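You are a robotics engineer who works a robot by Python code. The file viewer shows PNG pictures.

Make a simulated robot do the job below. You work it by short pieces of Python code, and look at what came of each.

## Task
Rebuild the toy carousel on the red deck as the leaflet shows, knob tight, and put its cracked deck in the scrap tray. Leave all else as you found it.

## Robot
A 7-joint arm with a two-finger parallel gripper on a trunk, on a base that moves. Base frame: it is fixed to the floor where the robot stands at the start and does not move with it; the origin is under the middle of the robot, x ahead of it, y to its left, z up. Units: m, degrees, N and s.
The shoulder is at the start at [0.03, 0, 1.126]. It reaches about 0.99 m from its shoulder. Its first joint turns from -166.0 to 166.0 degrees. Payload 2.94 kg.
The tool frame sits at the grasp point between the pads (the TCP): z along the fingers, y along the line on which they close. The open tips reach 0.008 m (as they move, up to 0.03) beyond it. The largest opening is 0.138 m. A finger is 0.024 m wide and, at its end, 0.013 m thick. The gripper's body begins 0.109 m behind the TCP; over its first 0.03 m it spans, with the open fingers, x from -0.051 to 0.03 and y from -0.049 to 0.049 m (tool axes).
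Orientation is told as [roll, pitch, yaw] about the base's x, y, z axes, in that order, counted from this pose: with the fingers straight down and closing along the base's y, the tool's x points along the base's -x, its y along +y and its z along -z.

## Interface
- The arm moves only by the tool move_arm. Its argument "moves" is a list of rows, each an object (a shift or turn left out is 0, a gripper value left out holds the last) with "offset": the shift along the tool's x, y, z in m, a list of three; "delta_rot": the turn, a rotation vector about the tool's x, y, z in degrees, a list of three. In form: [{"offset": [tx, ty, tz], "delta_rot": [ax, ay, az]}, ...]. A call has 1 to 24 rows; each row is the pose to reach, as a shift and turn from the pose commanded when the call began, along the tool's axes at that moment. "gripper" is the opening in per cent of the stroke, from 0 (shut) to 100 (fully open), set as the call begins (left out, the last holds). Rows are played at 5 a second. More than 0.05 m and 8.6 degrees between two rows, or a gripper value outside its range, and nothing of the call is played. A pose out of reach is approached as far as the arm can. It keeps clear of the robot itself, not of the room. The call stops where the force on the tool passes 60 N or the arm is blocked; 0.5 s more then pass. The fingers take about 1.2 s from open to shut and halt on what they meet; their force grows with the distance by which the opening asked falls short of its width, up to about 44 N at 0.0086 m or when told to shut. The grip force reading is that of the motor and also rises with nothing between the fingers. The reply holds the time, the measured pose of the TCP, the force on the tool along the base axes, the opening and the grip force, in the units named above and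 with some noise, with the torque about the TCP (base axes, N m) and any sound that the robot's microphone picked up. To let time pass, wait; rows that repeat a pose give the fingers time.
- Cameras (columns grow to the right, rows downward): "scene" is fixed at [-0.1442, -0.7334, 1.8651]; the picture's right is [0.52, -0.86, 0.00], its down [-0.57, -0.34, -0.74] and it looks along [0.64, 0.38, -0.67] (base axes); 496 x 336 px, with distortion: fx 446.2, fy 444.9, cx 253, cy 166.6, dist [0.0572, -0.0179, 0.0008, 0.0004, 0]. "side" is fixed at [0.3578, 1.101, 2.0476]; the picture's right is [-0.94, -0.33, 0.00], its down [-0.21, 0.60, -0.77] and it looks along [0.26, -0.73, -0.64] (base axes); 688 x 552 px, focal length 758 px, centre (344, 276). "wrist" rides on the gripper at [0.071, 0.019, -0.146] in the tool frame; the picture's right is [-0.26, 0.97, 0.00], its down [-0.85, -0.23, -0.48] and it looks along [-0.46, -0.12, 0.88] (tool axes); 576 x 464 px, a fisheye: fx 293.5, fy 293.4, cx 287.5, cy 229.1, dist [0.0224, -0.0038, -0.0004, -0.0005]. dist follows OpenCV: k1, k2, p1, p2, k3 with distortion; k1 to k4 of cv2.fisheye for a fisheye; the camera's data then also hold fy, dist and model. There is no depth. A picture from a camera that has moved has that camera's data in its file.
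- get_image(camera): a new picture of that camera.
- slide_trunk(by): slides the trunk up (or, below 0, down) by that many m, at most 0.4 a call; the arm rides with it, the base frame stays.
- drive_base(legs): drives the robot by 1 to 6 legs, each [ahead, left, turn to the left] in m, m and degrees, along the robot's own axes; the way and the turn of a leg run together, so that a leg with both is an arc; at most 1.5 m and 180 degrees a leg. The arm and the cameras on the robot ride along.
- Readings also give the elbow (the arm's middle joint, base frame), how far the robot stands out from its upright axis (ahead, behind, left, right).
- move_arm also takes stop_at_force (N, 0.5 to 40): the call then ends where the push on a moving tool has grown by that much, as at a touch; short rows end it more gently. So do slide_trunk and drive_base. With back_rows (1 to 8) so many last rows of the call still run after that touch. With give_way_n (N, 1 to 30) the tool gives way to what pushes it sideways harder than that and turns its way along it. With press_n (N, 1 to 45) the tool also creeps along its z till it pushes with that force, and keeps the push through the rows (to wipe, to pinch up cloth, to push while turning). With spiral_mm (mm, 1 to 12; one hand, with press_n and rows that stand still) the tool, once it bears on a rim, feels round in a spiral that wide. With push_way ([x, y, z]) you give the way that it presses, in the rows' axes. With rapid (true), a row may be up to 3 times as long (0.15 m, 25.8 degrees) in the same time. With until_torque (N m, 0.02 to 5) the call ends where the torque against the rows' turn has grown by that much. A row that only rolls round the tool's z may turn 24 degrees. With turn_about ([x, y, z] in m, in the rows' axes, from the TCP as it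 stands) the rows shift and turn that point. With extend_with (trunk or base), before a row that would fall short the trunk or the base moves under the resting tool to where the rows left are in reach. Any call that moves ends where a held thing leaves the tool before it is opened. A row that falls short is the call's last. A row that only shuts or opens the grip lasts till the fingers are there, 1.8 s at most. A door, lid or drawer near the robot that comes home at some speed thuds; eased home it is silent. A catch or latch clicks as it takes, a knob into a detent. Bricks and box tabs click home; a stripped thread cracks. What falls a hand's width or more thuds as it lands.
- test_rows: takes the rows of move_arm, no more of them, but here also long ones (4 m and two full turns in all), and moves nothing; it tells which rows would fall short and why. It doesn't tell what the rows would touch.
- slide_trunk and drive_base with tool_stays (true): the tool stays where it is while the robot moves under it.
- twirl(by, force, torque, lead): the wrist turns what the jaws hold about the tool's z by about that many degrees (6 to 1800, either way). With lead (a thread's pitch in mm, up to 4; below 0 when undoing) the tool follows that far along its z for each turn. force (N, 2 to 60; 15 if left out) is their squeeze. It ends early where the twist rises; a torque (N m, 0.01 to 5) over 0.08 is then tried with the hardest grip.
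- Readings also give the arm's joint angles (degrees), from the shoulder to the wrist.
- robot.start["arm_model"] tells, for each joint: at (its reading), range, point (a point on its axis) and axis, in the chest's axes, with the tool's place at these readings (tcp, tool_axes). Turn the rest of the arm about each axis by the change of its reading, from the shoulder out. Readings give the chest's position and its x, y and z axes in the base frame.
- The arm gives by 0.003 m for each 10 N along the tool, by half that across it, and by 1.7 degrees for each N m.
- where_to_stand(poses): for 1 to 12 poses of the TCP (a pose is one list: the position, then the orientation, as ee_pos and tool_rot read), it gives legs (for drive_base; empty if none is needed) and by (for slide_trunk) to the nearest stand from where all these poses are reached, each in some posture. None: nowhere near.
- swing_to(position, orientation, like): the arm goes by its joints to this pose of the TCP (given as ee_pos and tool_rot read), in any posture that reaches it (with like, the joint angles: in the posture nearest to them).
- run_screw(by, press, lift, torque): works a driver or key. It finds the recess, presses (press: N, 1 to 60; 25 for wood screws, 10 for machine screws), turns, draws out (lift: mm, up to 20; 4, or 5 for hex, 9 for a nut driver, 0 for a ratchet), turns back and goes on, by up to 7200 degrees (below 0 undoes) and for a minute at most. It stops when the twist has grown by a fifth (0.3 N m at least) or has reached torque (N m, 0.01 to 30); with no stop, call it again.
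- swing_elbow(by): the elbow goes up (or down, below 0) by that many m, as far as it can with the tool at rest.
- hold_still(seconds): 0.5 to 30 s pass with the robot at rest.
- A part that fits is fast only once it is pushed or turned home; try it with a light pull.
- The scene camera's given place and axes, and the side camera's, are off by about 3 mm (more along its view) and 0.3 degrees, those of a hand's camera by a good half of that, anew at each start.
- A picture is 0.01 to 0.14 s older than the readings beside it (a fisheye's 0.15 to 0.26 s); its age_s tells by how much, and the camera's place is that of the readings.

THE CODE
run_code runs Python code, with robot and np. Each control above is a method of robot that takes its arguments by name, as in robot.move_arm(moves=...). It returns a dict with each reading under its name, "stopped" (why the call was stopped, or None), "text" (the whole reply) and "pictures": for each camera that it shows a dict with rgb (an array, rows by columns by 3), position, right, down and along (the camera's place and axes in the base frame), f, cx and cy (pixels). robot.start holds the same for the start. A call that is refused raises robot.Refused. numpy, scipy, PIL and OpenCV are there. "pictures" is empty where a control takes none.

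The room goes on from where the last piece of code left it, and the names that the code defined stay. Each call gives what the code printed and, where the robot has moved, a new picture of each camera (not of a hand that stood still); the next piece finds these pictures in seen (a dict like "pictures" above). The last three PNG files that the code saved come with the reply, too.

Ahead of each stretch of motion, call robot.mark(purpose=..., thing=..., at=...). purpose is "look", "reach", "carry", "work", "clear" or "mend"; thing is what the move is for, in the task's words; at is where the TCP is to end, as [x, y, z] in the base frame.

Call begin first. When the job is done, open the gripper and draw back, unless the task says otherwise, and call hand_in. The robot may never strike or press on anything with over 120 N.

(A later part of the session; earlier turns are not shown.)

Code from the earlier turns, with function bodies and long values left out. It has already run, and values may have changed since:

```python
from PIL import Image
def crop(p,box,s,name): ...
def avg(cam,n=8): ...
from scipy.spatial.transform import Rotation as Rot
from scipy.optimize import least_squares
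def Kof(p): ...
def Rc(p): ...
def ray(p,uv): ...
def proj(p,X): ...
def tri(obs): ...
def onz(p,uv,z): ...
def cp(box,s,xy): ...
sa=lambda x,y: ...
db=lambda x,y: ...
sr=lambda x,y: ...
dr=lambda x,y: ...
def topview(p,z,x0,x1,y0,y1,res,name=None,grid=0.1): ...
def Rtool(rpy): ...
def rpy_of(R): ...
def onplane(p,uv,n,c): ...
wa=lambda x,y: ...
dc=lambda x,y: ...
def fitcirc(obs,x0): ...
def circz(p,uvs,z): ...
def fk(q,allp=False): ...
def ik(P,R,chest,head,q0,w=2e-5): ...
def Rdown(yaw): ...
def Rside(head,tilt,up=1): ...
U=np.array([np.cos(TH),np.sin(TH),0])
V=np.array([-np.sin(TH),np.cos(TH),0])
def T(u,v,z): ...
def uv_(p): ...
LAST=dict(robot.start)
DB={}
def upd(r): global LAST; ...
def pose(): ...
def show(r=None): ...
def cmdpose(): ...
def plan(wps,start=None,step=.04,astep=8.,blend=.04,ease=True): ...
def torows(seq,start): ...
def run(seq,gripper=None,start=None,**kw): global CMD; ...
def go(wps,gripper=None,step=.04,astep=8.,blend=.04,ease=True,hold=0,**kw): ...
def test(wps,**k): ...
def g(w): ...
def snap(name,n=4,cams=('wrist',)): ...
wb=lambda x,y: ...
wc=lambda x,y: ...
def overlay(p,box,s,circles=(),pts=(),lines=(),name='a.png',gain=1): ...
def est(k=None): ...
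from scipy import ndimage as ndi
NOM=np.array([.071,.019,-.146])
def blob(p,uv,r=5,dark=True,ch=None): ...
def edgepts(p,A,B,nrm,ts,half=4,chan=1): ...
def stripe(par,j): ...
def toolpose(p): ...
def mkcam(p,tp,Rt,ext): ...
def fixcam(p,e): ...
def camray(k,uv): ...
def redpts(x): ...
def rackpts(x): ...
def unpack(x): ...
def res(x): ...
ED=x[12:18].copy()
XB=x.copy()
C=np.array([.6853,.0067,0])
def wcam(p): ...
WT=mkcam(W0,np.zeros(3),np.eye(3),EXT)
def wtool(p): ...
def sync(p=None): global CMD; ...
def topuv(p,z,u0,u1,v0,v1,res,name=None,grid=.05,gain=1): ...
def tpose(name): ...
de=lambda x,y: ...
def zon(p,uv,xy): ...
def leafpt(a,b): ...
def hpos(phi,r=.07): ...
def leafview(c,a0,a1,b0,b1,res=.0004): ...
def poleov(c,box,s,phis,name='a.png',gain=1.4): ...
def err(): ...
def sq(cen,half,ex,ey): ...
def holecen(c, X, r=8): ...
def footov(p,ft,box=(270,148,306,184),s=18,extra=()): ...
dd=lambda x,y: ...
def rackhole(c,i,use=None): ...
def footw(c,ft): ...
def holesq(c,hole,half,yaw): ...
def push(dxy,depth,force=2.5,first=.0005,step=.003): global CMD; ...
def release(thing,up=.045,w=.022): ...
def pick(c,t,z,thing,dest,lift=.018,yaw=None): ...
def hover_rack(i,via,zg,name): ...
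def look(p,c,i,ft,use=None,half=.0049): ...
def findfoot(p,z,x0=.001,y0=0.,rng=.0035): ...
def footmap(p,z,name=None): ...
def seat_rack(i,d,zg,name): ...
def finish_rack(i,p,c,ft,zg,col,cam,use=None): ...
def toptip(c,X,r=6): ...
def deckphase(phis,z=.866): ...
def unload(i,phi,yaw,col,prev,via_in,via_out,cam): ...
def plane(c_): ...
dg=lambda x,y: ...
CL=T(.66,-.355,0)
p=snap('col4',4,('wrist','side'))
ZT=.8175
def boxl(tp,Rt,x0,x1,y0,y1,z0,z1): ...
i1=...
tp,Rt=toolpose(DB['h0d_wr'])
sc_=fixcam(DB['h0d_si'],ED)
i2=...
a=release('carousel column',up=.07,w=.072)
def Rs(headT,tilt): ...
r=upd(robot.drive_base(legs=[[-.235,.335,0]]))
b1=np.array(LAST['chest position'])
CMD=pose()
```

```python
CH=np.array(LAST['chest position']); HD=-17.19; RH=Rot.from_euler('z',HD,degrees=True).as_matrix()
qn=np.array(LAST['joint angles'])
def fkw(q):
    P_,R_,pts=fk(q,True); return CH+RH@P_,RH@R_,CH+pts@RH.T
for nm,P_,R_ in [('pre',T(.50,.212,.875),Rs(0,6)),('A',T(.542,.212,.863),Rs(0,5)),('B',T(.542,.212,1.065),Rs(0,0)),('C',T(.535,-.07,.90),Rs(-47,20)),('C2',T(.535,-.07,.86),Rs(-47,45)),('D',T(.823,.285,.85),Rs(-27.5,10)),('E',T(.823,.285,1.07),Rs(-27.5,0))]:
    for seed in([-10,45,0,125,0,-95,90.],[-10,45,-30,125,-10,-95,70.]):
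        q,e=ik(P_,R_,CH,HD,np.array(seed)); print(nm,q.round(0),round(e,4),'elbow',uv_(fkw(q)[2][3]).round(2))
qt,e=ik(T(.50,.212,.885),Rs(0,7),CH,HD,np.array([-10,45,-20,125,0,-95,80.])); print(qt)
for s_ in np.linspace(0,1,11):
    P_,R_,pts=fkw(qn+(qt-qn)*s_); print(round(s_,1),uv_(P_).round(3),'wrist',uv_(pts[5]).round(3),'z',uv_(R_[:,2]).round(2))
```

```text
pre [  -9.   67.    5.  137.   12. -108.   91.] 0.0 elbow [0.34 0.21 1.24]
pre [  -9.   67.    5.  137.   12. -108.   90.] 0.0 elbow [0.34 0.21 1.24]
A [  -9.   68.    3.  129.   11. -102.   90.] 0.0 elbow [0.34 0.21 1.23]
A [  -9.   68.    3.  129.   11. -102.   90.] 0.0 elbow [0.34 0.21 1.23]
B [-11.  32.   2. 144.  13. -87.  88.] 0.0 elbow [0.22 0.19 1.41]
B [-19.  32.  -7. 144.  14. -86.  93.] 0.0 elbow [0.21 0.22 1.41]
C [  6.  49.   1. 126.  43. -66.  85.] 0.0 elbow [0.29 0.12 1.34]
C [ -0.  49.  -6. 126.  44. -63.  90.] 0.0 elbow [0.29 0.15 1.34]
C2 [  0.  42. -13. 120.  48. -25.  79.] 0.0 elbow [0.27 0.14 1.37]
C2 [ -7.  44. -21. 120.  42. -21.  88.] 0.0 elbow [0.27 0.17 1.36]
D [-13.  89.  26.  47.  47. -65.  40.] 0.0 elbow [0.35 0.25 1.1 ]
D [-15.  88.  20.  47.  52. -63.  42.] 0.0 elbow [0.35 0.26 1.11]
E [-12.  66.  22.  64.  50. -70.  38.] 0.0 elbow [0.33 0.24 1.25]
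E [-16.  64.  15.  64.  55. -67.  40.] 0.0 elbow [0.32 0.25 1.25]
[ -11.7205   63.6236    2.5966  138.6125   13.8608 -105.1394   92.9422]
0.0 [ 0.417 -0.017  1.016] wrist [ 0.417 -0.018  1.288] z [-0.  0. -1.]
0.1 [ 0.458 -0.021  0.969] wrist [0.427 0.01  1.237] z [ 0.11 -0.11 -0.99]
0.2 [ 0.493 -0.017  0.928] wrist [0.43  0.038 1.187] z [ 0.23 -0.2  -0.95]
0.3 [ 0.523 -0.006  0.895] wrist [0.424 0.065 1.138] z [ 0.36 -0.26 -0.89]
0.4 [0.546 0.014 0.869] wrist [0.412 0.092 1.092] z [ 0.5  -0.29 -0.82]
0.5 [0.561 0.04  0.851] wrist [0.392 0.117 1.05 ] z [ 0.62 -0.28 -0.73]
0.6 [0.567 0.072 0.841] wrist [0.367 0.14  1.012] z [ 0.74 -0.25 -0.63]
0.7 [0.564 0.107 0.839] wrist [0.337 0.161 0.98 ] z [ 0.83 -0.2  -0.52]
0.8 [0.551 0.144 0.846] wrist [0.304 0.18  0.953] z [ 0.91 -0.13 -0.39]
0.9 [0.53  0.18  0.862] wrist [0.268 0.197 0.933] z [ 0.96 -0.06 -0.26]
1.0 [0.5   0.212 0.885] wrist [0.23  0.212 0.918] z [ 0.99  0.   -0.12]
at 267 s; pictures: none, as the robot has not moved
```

```python
qt,e=ik(T(.505,.212,.875),Rs(0,6),CH,HD,np.array([-10,45,-20,125,0,-95,80.]))
def jpath(qa,qb,bump,n=40):
    out=[]
    for s_ in np.linspace(0,1,n+1)[1:]:
        q=qa+(qb-qa)*s_+np.array(bump)*4*s_*(1-s_); out.append((q,)+fkw(q))
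    return out
jp=jpath(qn,qt,[0,-10,0,4,0,-6,0])
for q,P_,R_,pts in jp[3::4]: print(q.round(0),uv_(P_).round(3),'tip',uv_(P_+.03*R_[:,2]).round(3),'cam',uv_(P_+R_@NOM).round(3))
wps=[(P_,R_) for q,P_,R_,pts in jp[1::2]]; wps[-1]=(T(.505,.212,.875),Rs(0,6))
seq=plan(wps,CMD,blend=0); print(len(seq))
print(robot.test_rows(moves=torows(seq,CMD))['text'])
ex=[(T(.542,.212,.863),Rs(0,4)),(T(.542,.212,1.07),Rs(0,0)),(T(.535,-.07,1.03),Rs(-47,10)),(T(.535,-.07,.90),Rs(-47,20))]
print(robot.test_rows(moves=torows(seq[::2][:-1]+[seq[-1]]+ex,CMD))['text'])
```

```text
[ -9.  22. -33. 111.  15.  39. -21.] [ 0.465 -0.023  0.989] tip [ 0.471 -0.027  0.959] cam [0.374 0.025 1.115]
[ -9.  24. -29. 115.  15.  20.  -9.] [ 0.509 -0.02   0.97 ] tip [ 0.52  -0.027  0.943] cam [0.403 0.049 1.073]
[ -9.  26. -25. 119.  15.   3.   4.] [ 0.546 -0.009  0.958] tip [ 0.561 -0.017  0.934] cam [0.43  0.075 1.037]
[-10.  29. -21. 123.  14. -14.  17.] [0.574 0.011 0.949] tip [0.593 0.003 0.928] cam [0.451 0.104 1.006]
[-10.  34. -17. 126.  14. -31.  29.] [0.591 0.039 0.941] tip [0.614 0.031 0.924] cam [0.465 0.136 0.98 ]
[-10.  38. -13. 128.  14. -47.  42.] [0.597 0.073 0.932] tip [0.622 0.065 0.918] cam [0.468 0.17  0.959]
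[-11.  44.  -9. 131.  14. -62.  55.] [0.59 0.11 0.92] tip [0.618 0.104 0.91 ] cam [0.459 0.205 0.942]
[-11.  51.  -5. 133.  14. -78.  67.] [0.573 0.147 0.906] tip [0.601 0.143 0.899] cam [0.438 0.237 0.928]
[-11.  58.  -1. 135.  14. -92.  80.] [0.544 0.182 0.891] tip [0.573 0.18  0.886] cam [0.405 0.264 0.917]
[ -11.   66.    3.  136.   13. -106.   93.] [0.505 0.212 0.875] tip [0.535 0.212 0.872] cam [0.362 0.283 0.909]
19
every row is in reach
every row is in reach
at 267 s; pictures: scene, wrist, side
```

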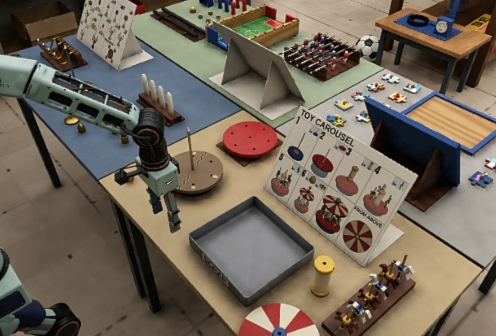

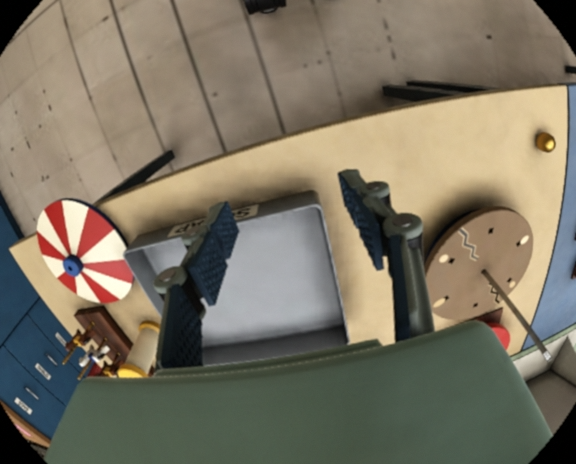

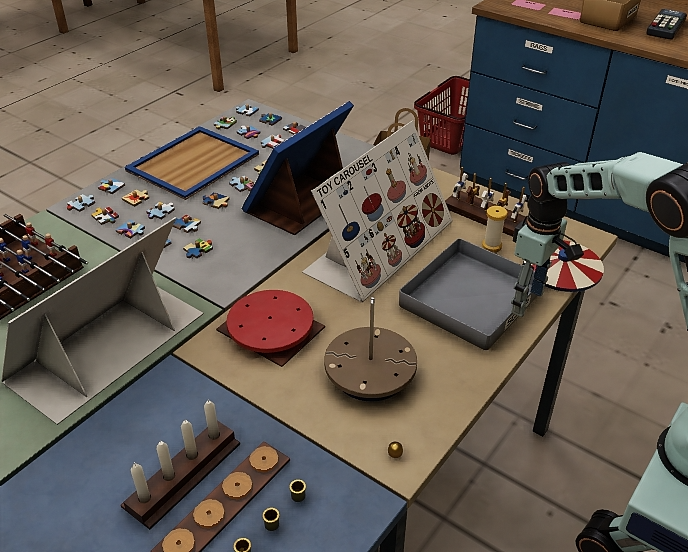

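```python
def handpts(w):
    pts=[]
    for sx in(-1,1):
        for sy in(-1,1):
            pts+=[[.012*sx,sy*w/2,.03],[.012*sx,sy*(w/2+.013),.028],[.013*sx,sy*(w/2+.021),-.005],[.013*sx,sy*(w/2+.021),-.046],[.031*sx,.049*sy,-.109],[.031*sx,.049*sy,-.165],[.05*sx,.05*sy,-.272]]
    pts+=[list(NOM+[a,b,c_]) for a in(-.018,.022) for b in(-.02,.02) for c_ in(-.02,.02)]
    return np.array(pts)
def clear_cyl(X,cen,r,z1):
    return np.hypot(np.clip(np.hypot(*(X[:,:2]-cen[:2]).T)-r,0,None),np.clip(X[:,2]-z1,0,None)).min()
def clear_box(X,u0,u1,v0,v1,z1):
    a=X@U;b=X@V; return np.sqrt(np.clip(np.maximum(u0-a,a-u1),0,None)**2+np.clip(np.maximum(v0-b,b-v1),0,None)**2+np.clip(X[:,2]-z1,0,None)**2).min()
wps=[]
for k,(q,P_,R_,pts) in enumerate(jp):
    s_=(k+1)/40; b=np.sin(np.pi*s_**1.7)
    if k%2: wps.append((P_+b*T(-.055,0,.015),R_))
wps[-1]=(T(.505,.212,.875),Rs(0,6))
seq=plan(wps,CMD,blend=0); HP=handpts(.04)
for P_,R_ in seq[6:]:
    X=P_+HP@R_.T; print(uv_(P_).round(3),'deck %.3f tray %.3f table %.3f'%(clear_cyl(X,C,.1,.867),clear_box(X,.47,.735,-.275,0.003,.872),clear_box(X,.405,1,-1,1,ZT)))
t_=robot.test_rows(moves=torows(seq,CMD))['text']; print(t_)
if t_.startswith('every') and min(clear_cyl(P_+HP@R_.T,C,.1,.867) for P_,R_ in seq)>.012:
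    run(seq+[seq[-1]],gripper=g(.028)); show(); err()
    p=snap('d1',6,('wrist','side','scene')); c=wcam(p)
    im=overlay(c,(150,60,450,330),4,[(C[0],C[1],.8667,.1,120),(C[0],C[1],.8547,.1,120),(C[0],C[1],ZT,.075,90),(XB[18],XB[19],.853,.1,90)],gain=1.3)
```

```text
[ 0.532 -0.001  0.962] deck 0.130 tray 0.058 table 0.112
[0.54  0.011 0.959] deck 0.117 tray 0.054 table 0.108
[0.544 0.027 0.956] deck 0.105 tray 0.049 table 0.103
[0.546 0.045 0.952] deck 0.094 tray 0.047 table 0.098
[0.544 0.065 0.948] deck 0.085 tray 0.055 table 0.092
[0.541 0.087 0.942] deck 0.075 tray 0.067 table 0.085
[0.536 0.109 0.935] deck 0.060 tray 0.081 table 0.077
[0.531 0.131 0.927] deck 0.043 tray 0.100 table 0.068
[0.525 0.152 0.916] deck 0.028 tray 0.122 table 0.058
[0.52  0.172 0.905] deck 0.016 tray 0.145 table 0.046
[0.514 0.19  0.892] deck 0.012 tray 0.167 table 0.034
[0.508 0.205 0.881] deck 0.016 tray 0.186 table 0.023
[0.505 0.212 0.875] deck 0.019 tray 0.195 table 0.017
every row is in reach
t 271.5 pos [0.5436, 0.0485, 0.8743] rot [83.9, 0.2, -107.5] F [0.2, 0.1, 0.8] M [0.01, 0.04, 0.0] w 0.0276 gf 0.0 q [13.0, 71.3, 21.9, 136.5, -3.0, -108.8, 68.1] stop None
  err mm [-1.5 -1.4 -0.6] rot [0.22 0.04 0.  ]
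at 272 s; pictures: scene, wrist, side, a.png
```

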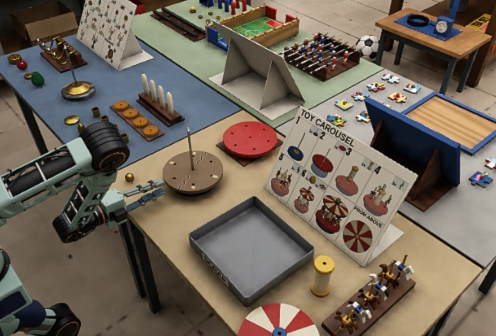

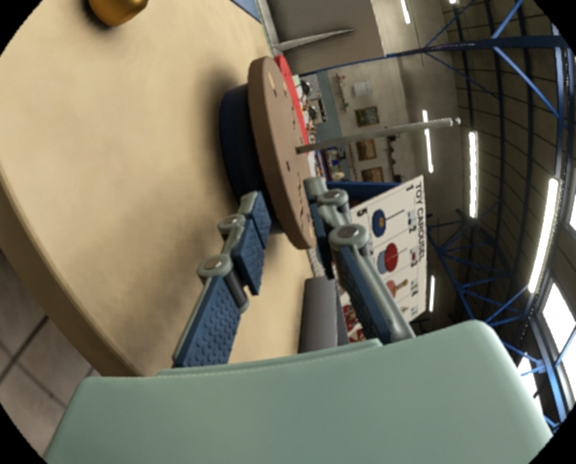

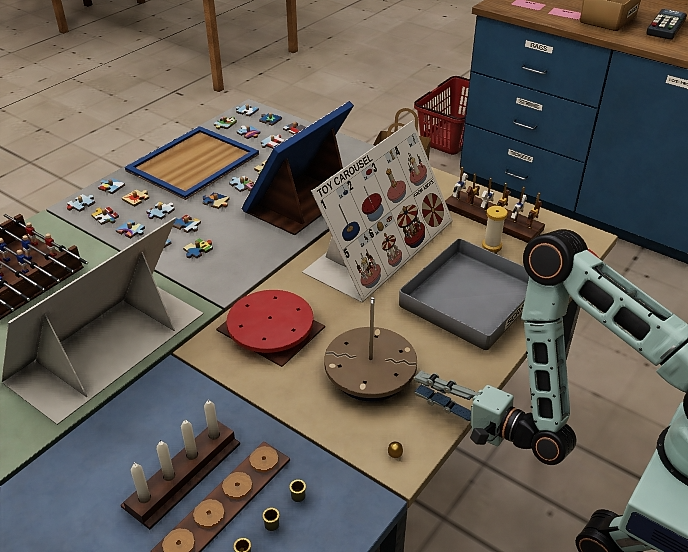

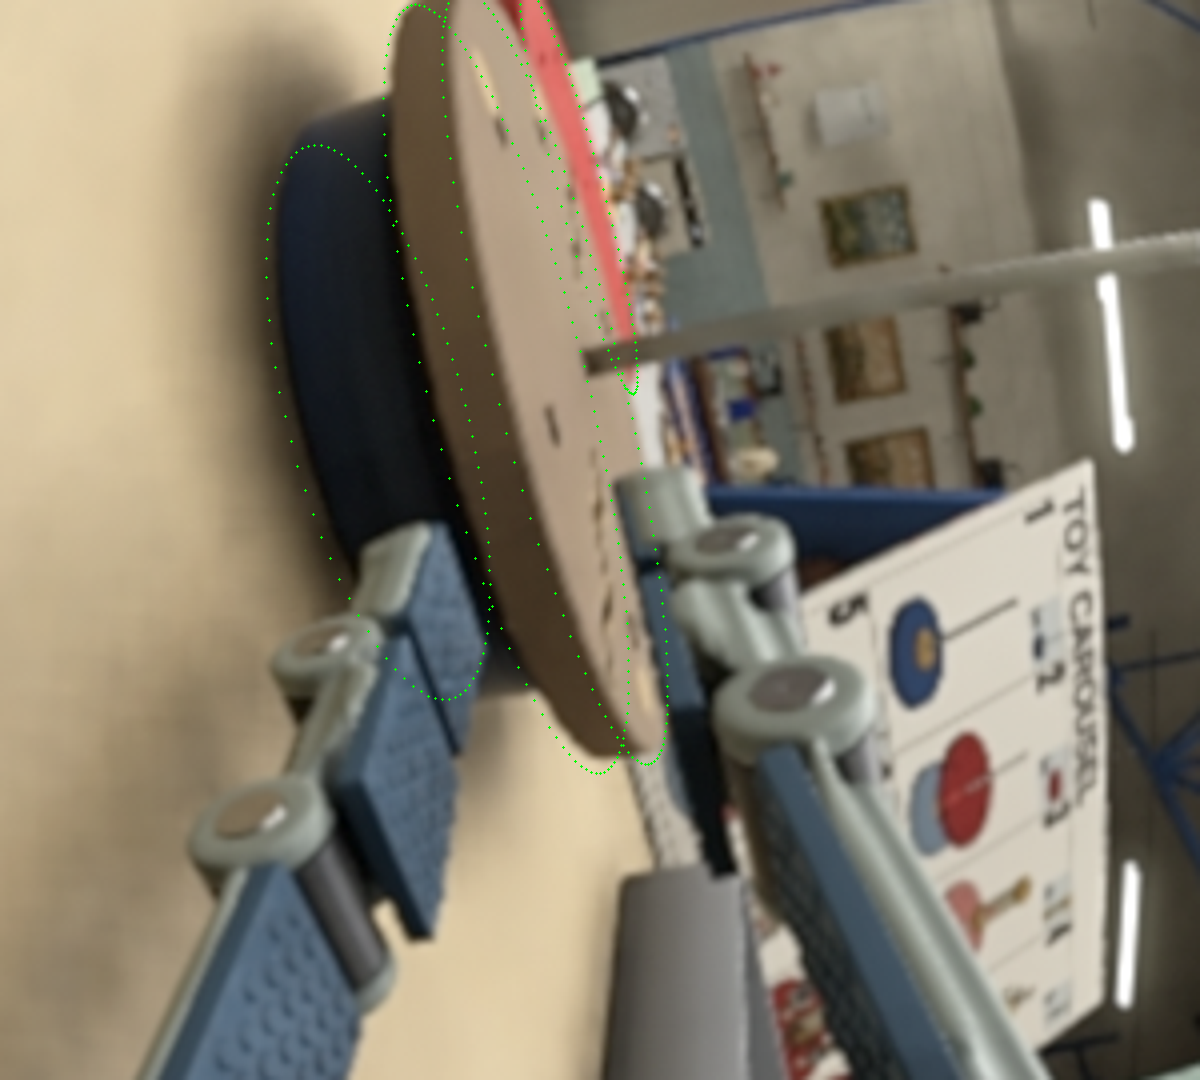

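```python
def find_edge(rgb,uv,n,half=4,sig=.8):
    s=np.arange(-half,half+.01,.2); t=np.array([-n[1],n[0]]); acc=0
    for o in(-1,0,1):
        acc=acc+np.array([ndi.map_coordinates(rgb[...,ch],[uv[1]+s*n[1]+o*t[1],uv[0]+s*n[0]+o*t[0]],order=1) for ch in range(3)])
    gr=np.linalg.norm(ndi.gaussian_filter1d(acc/3,sig/.2,axis=1,order=1),axis=0)/.2; i=gr.argmax()
    if i<2 or i>len(s)-3: return None,0
    return uv+s[i]*n,gr[i]
def fitcurves(cams,curves,x0,sig0,it=3,half=(4,3,2),thr=5):
    # curves: list of (cam key, f(x,t)->3D, ts)
    x=np.array(x0,float); RG={k:v['rgb'].astype(float) for k,v in cams.items()}
    for k_ in range(it):
        M=[]
        for ck,f,ts in curves:
            for t in ts:
                uv=proj(cams[ck],f(x,t)); tg=proj(cams[ck],f(x,t+1e-2))-uv; n=np.array([-tg[1],tg[0]]); n/=np.linalg.norm(n)
                q,gq=find_edge(RG[ck],uv,n,half[min(k_,len(half)-1)])
                if q is not None and gq>thr: M.append((ck,f,t,q,n))
        def r(x): return np.r_[[(proj(cams[ck],f(x,t))-q)@n/.3 for ck,f,t,q,n in M],(x-x0)/sig0]
        s=least_squares(r,x,loss='soft_l1',x_scale=sig0); x=s.x
    sd=np.sqrt(np.diag(np.linalg.inv(s.jac.T@s.jac)))
    return x,sd,M,np.sqrt(np.mean(s.fun**2))
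def circ(cx,cy,z,r,t): return np.array([cx+r*np.cos(np.radians(t)),cy+r*np.sin(np.radians(t)),z])
def tangent_pt(cam,cen,r,side):
    d=cen[:2]-cam['position'][:2]; L=np.linalg.norm(d); a=np.degrees(np.arctan2(-d[1],-d[0]))+side*np.degrees(np.arccos(r/L)); return a
a0=np.degrees(np.arctan2(*(c['position'][:2]-C[:2])[::-1])); print(a0,uv_(c['position']))
def vert(cam,cen,r,side,z): return circ(cen[0],cen[1],z,r,tangent_pt(cam,np.array(cen),r,side))
cur=[('w',lambda x,t:circ(x[0],x[1],x[2],.1,t),a0+np.arange(-55,56,4)),
     ('w',lambda x,t:circ(x[0],x[1],x[2]-x[3],.1,t),a0+np.arange(-55,56,4)),
     ('w',lambda x,t:circ(x[0],x[1],x[2],.1,t),a0+np.arange(-150,-85,6)),
     ('w',lambda x,t:vert(c,x[:2],.1,1,x[2]-t*.012),[.3,.5,.7]),('w',lambda x,t:vert(c,x[:2],.1,-1,x[2]-t*.012),[.3,.5,.7]),
     ('w',lambda x,t:vert(c,x[:2],x[5],-1,.82+t*.02),[.3,.5,.7]),('w',lambda x,t:vert(c,x[:2],x[5],1,.82+t*.02),[.5,.7]),
     ('w',lambda x,t:circ(x[0],x[1],x[4],x[5],t),a0+np.arange(-60,10,5)),
     ('w',lambda x,t:vert(c,x[:2],x[6],1,t),np.arange(.88,1.02,.01)),('w',lambda x,t:vert(c,x[:2],x[6],-1,t),np.arange(.88,1.02,.01))]
x,sd,M,rms=fitcurves({'w':c},cur,[C[0]+.001,C[1]+.003,.868,.012,.819,.077,.0035],np.array([.005,.005,.005,.003,.005,.005,.001]),half=(3,2.5,2)); print(x,sd,rms,len(M),uv_(np.r_[x[:2],0]),uv_(C))
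im=overlay(c,(200,40,480,270),4.5,[(x[0],x[1],x[2],.1,120),(x[0],x[1],x[2]-x[3],.1,120),(x[0],x[1],x[4],x[5],90),(x[0],x[1],1.04,x[6],8),(x[0],x[1],.95,x[6],8)],gain=1.3)
```

```text
148.90683158273328 [0.3614 0.2826 0.9101]
[0.688  0.0072 0.8685 0.0128 0.8211 0.0792 0.0041] [0.0003 0.0002 0.0001 0.0001 0.0002 0.0002 0.0001] 1.063072490068954 117 [0.654  0.2138 0.    ] [0.6516 0.2125 0.    ]
at 272 s; pictures: a.png
```

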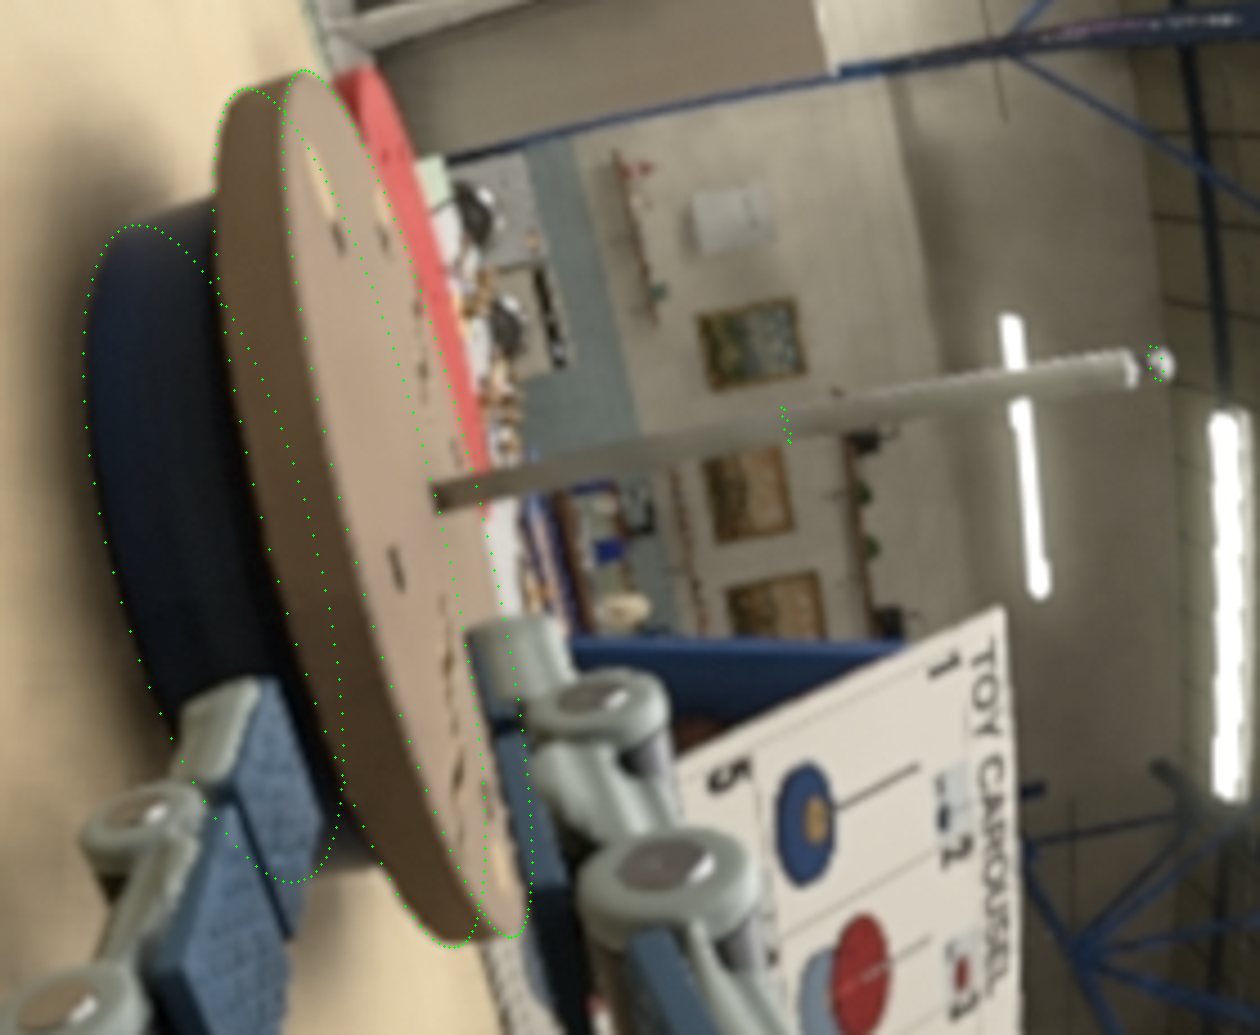

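```python
print('tips',[onplane(WT,cp((150,60),4,xy),[1,0,0],.012) for xy in[(445,522),(615,480)]])
go([(T(.516,.2135,.8688),Rs(0,3)),(T(.5415,.2135,.8684),Rs(0,2.5))],gripper=g(.031),step=.005,blend=.003,astep=2,stop_at_force=3,hold=1); 
if CMD is not None: err()
p=snap('d2',6,('wrist','side')); c=wcam(p); print(uv_(c['tp']))
overlay(c,(200,120,380,300),6,name='a.png',gain=1.5); crop(DB['d2_si'],(380,350,520,450),8,'b.png')
```

```text
tips [array([ 0.012 , -0.0139,  0.0307]), array([0.012 , 0.0142, 0.0297])]
t 273.7 pos [0.581, 0.0401, 0.868] rot [87.4, 0.0, -107.4] F [-0.4, -0.7, -0.5] M [0.02, -0.01, 0.01] w 0.0302 gf 0.0 q [12.2, 73.3, 21.2, 128.7, -4.5, -106.5, 68.3] stop None
  err mm [ 0.4 -0.6 -0.4] rot [0.03 0.1  0.1 ]
[0.5422 0.2127 0.8691]
at 274 s; pictures: scene, wrist, side, a.png, b.png
```

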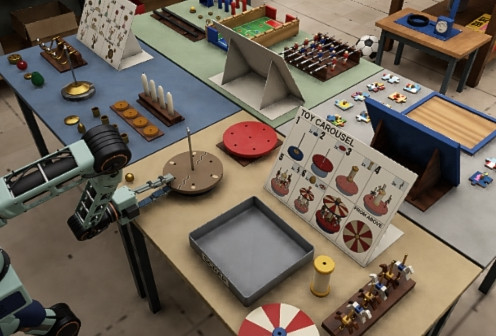

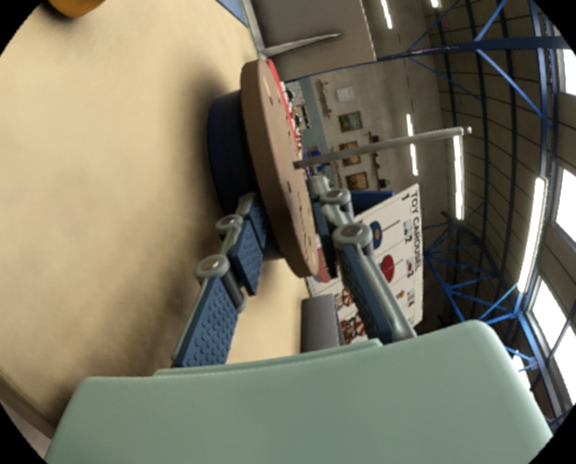

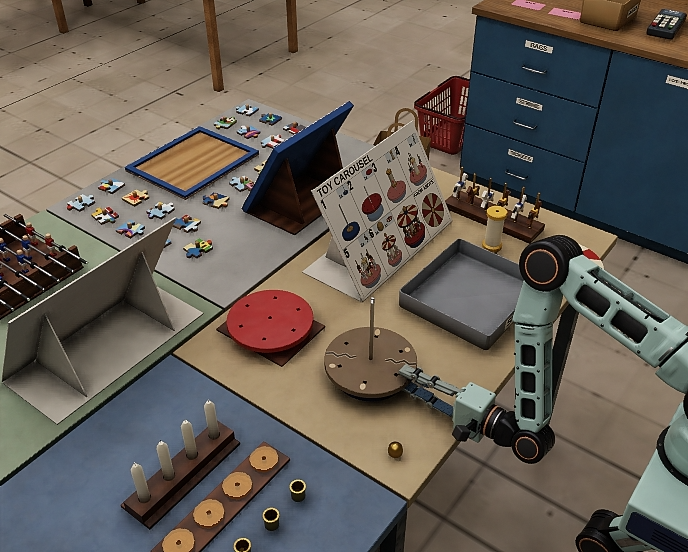

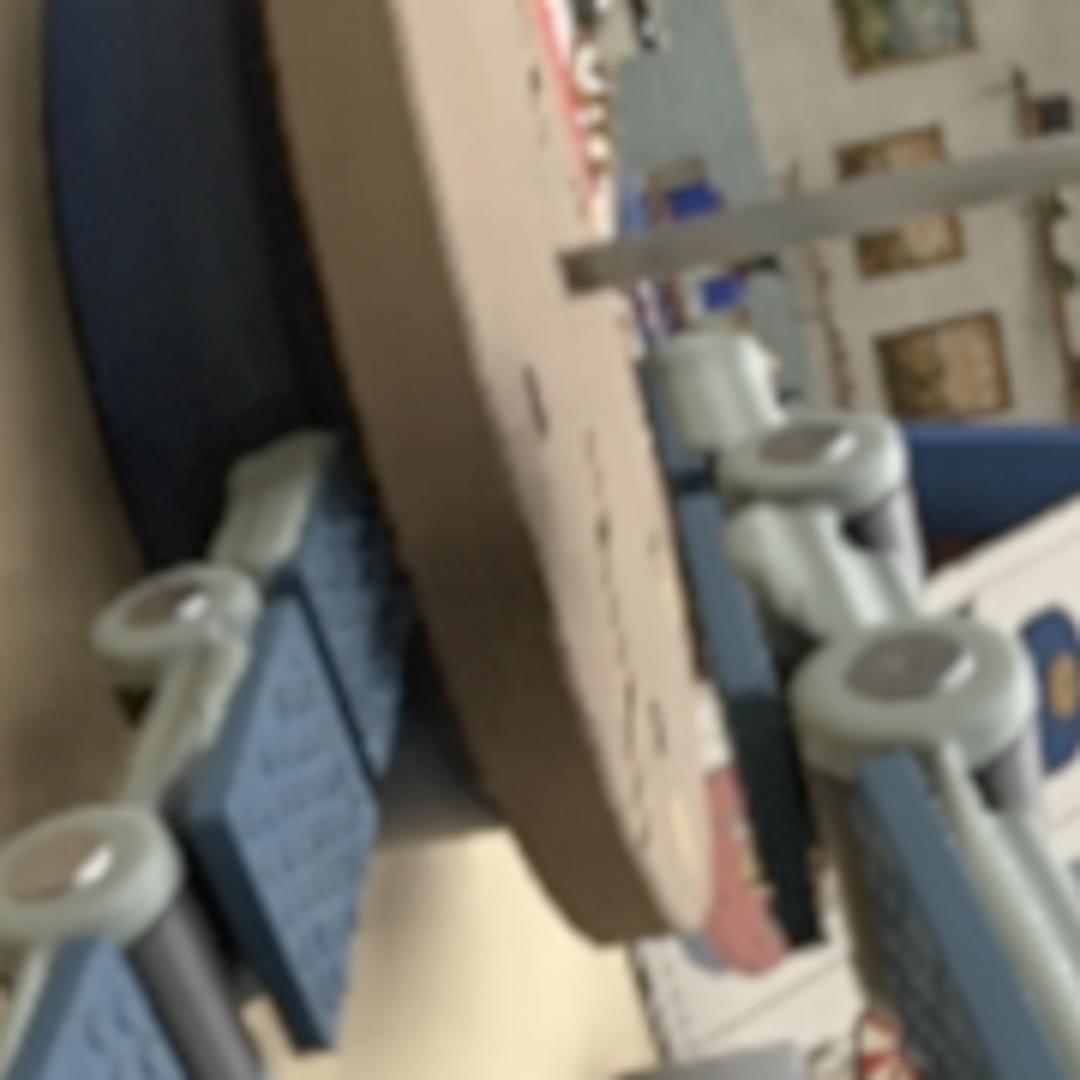

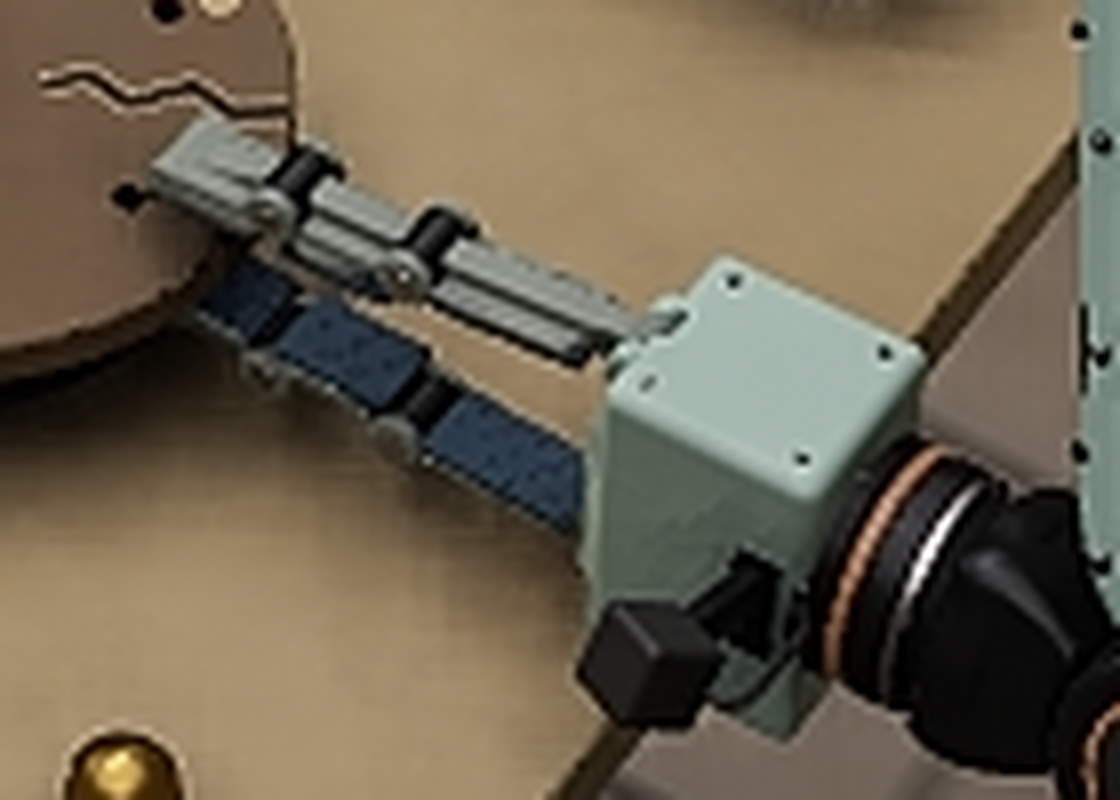

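```python
run([CMD],gripper=0); show()
p0_=snap('d3',4)
robot.mark(purpose='carry',thing='cracked deck',at=list(T(.535,-.07,.88)))
go([(T(.5415,.2135,.884),Rs(0,0))],step=.004,astep=1,ease=False,stop_at_force=7,hold=2)
p=snap('d4',6,('wrist','side')); c=wcam(p); print(uv_(c['tp']))
i1=overlay(p0_,(200,40,380,300),3.6,name=None,gain=1.5); i2=overlay(p,(200,40,380,300),3.6,name=None,gain=1.5)
Image.fromarray(np.hstack([i1,i2])).save('a.png'); crop(DB['d4_si'],(310,290,500,450),6,'b.png')
```

```text
t 274.5 pos [0.581, 0.04, 0.8678] rot [87.3, 0.0, -107.4] F [-0.9, -0.1, -0.3] M [-0.04, 0.01, 0.02] w 0.0139 gf 44.2 q [12.2, 73.2, 21.2, 128.7, -4.4, -106.4, 68.3] stop None
    ['mean force: [-0.22, -0.22, -0.22]']
t 276.1 pos [0.581, 0.041, 0.8834] rot [89.7, 0.1, -107.6] F [-0.1, -0.9, -3.0] M [0.07, 0.25, 0.0] w 0.0139 gf 43.4 q [12.1, 72.5, 21.5, 129.3, -4.7, -108.6, 68.0] stop None
    ['mean force: [0.05, 0.01, -2.55]']
[0.5422 0.2137 0.8839]
at 276 s; pictures: scene, wrist, side, a.png, b.png
```

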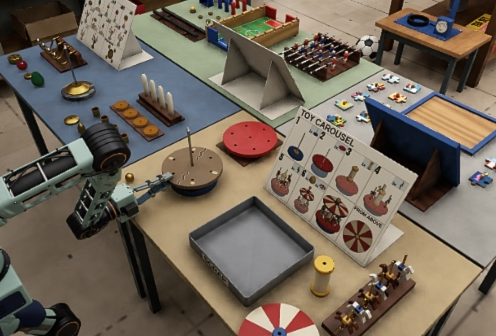

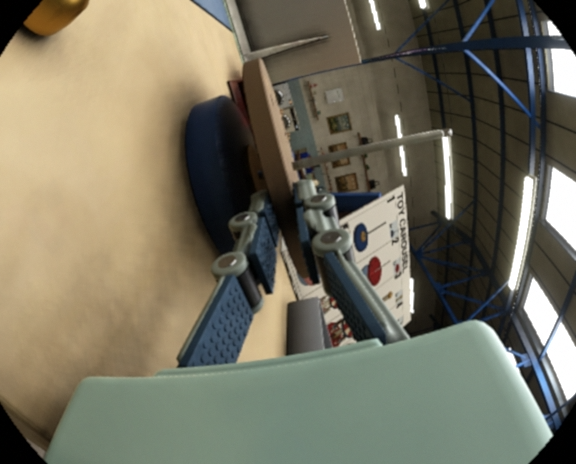

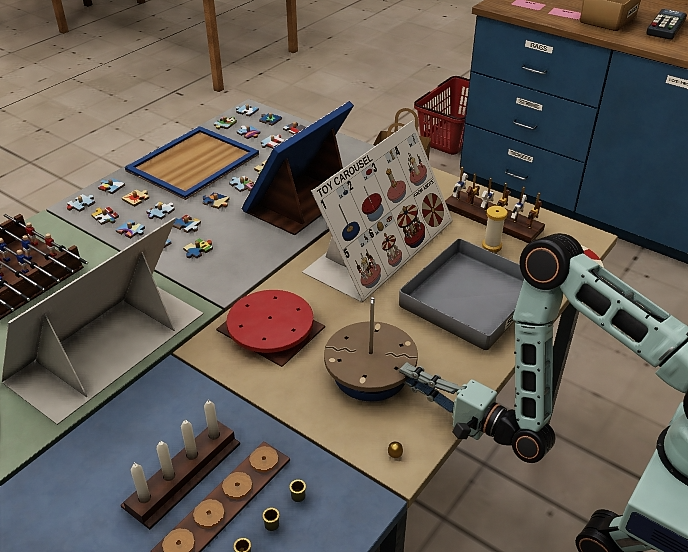

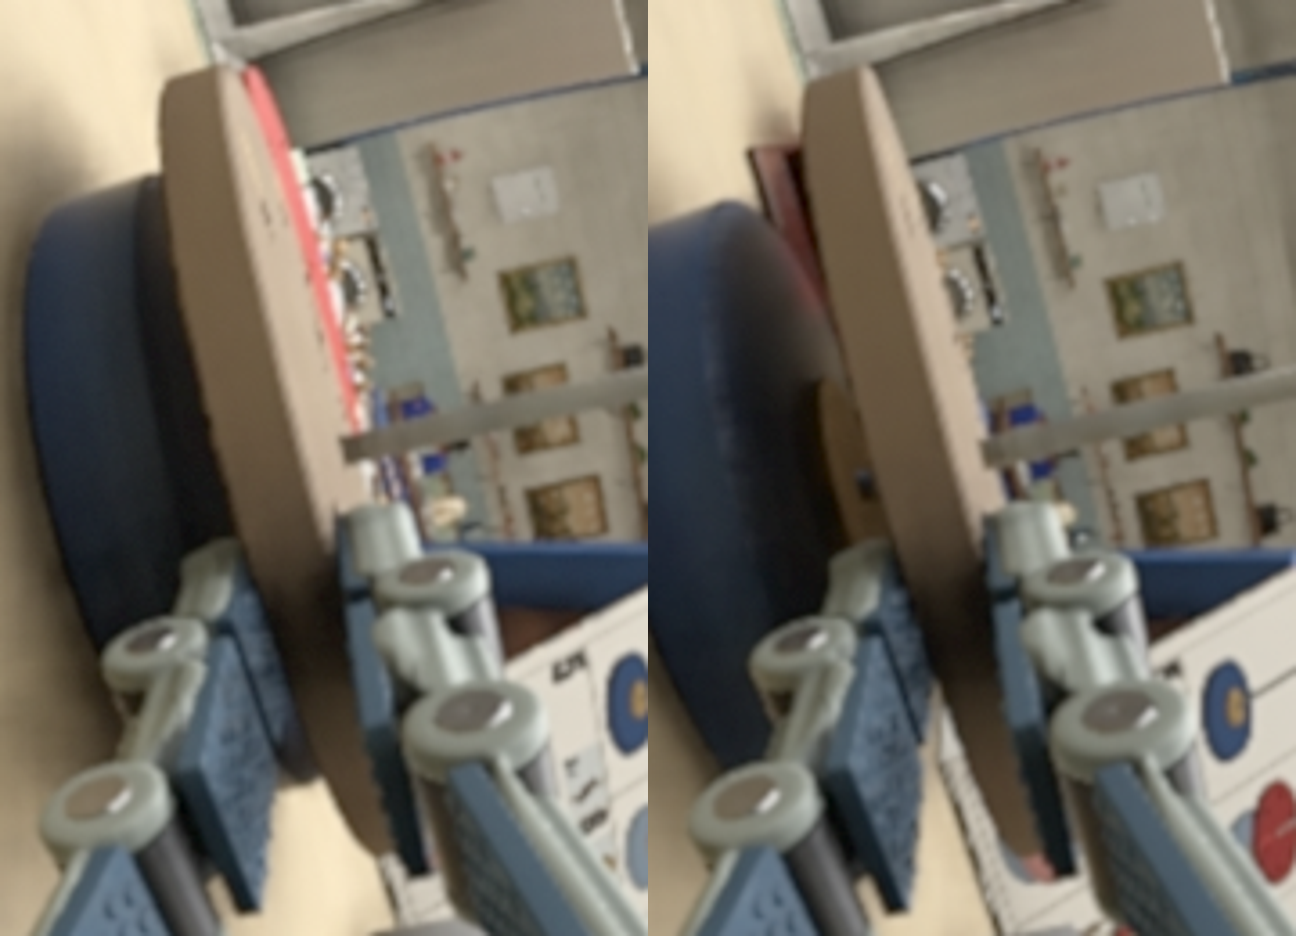

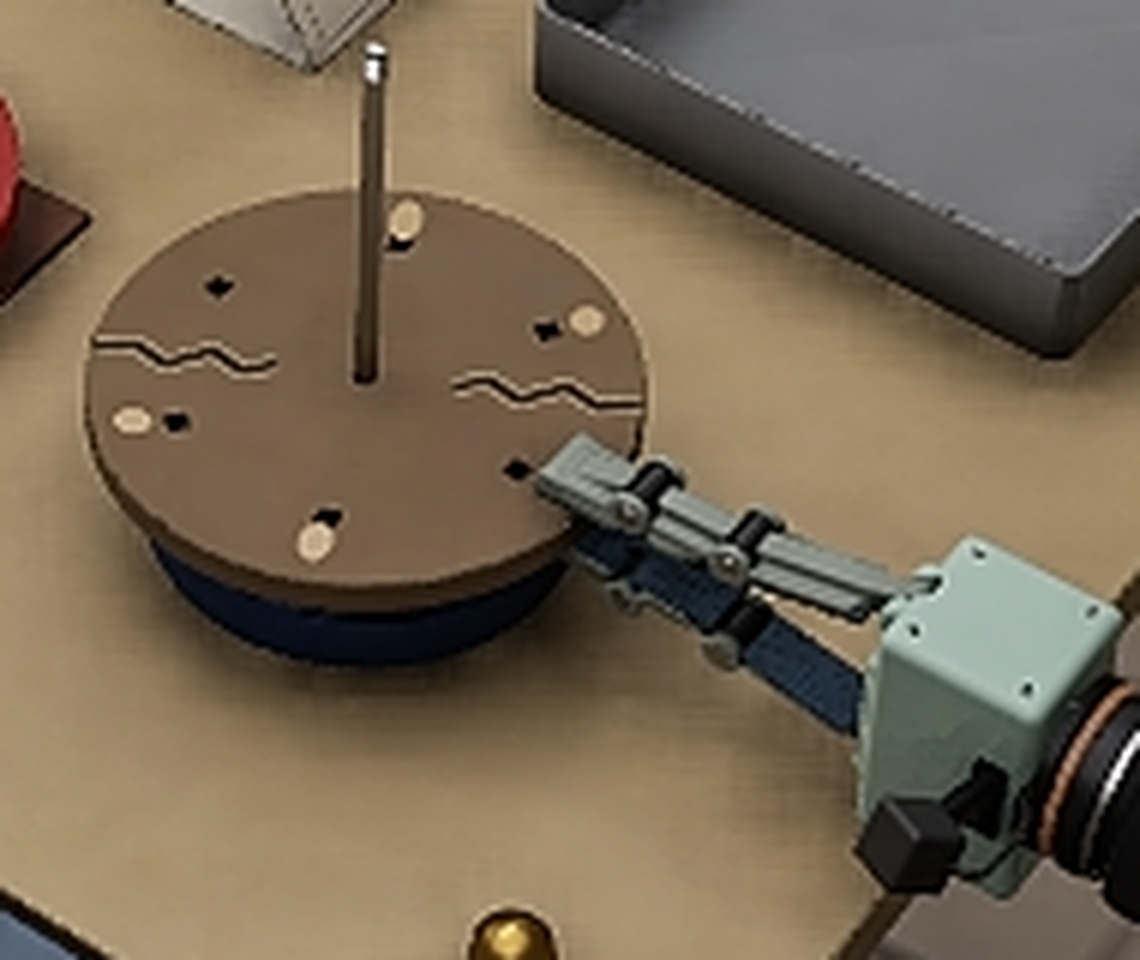

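```python
r=go([(T(.5415,.2135,1.036),Rs(0,-.3))],step=.008,ease=False,stop_at_force=6,hold=2)
if CMD is not None: err()
p=snap('d5',8,('wrist','side','scene')); c=wcam(p); print(uv_(c['tp']))
overlay(p,(180,40,400,300),4,name='a.png',gain=1.5); crop(DB['d5_si'],(310,240,500,410),6,'b.png')
```

```text
t 282.6 pos [0.5811, 0.0409, 1.0351] rot [90.1, 0.1, -107.6] F [1.0, -0.5, -2.2] M [0.11, 0.25, -0.04] w 0.0139 gf 43.4 q [19.1, 45.3, 33.3, 143.2, 5.6, -95.8, 67.6] stop None
    ['mean force: [0.78, -0.48, -2.69]']
  err mm [ 0.1  0.5 -1. ] rot [ 0.16  0.16 -0.1 ]
[0.5421 0.2139 1.0352]
at 283 s; pictures: scene, wrist, side, a.png, b.png
```

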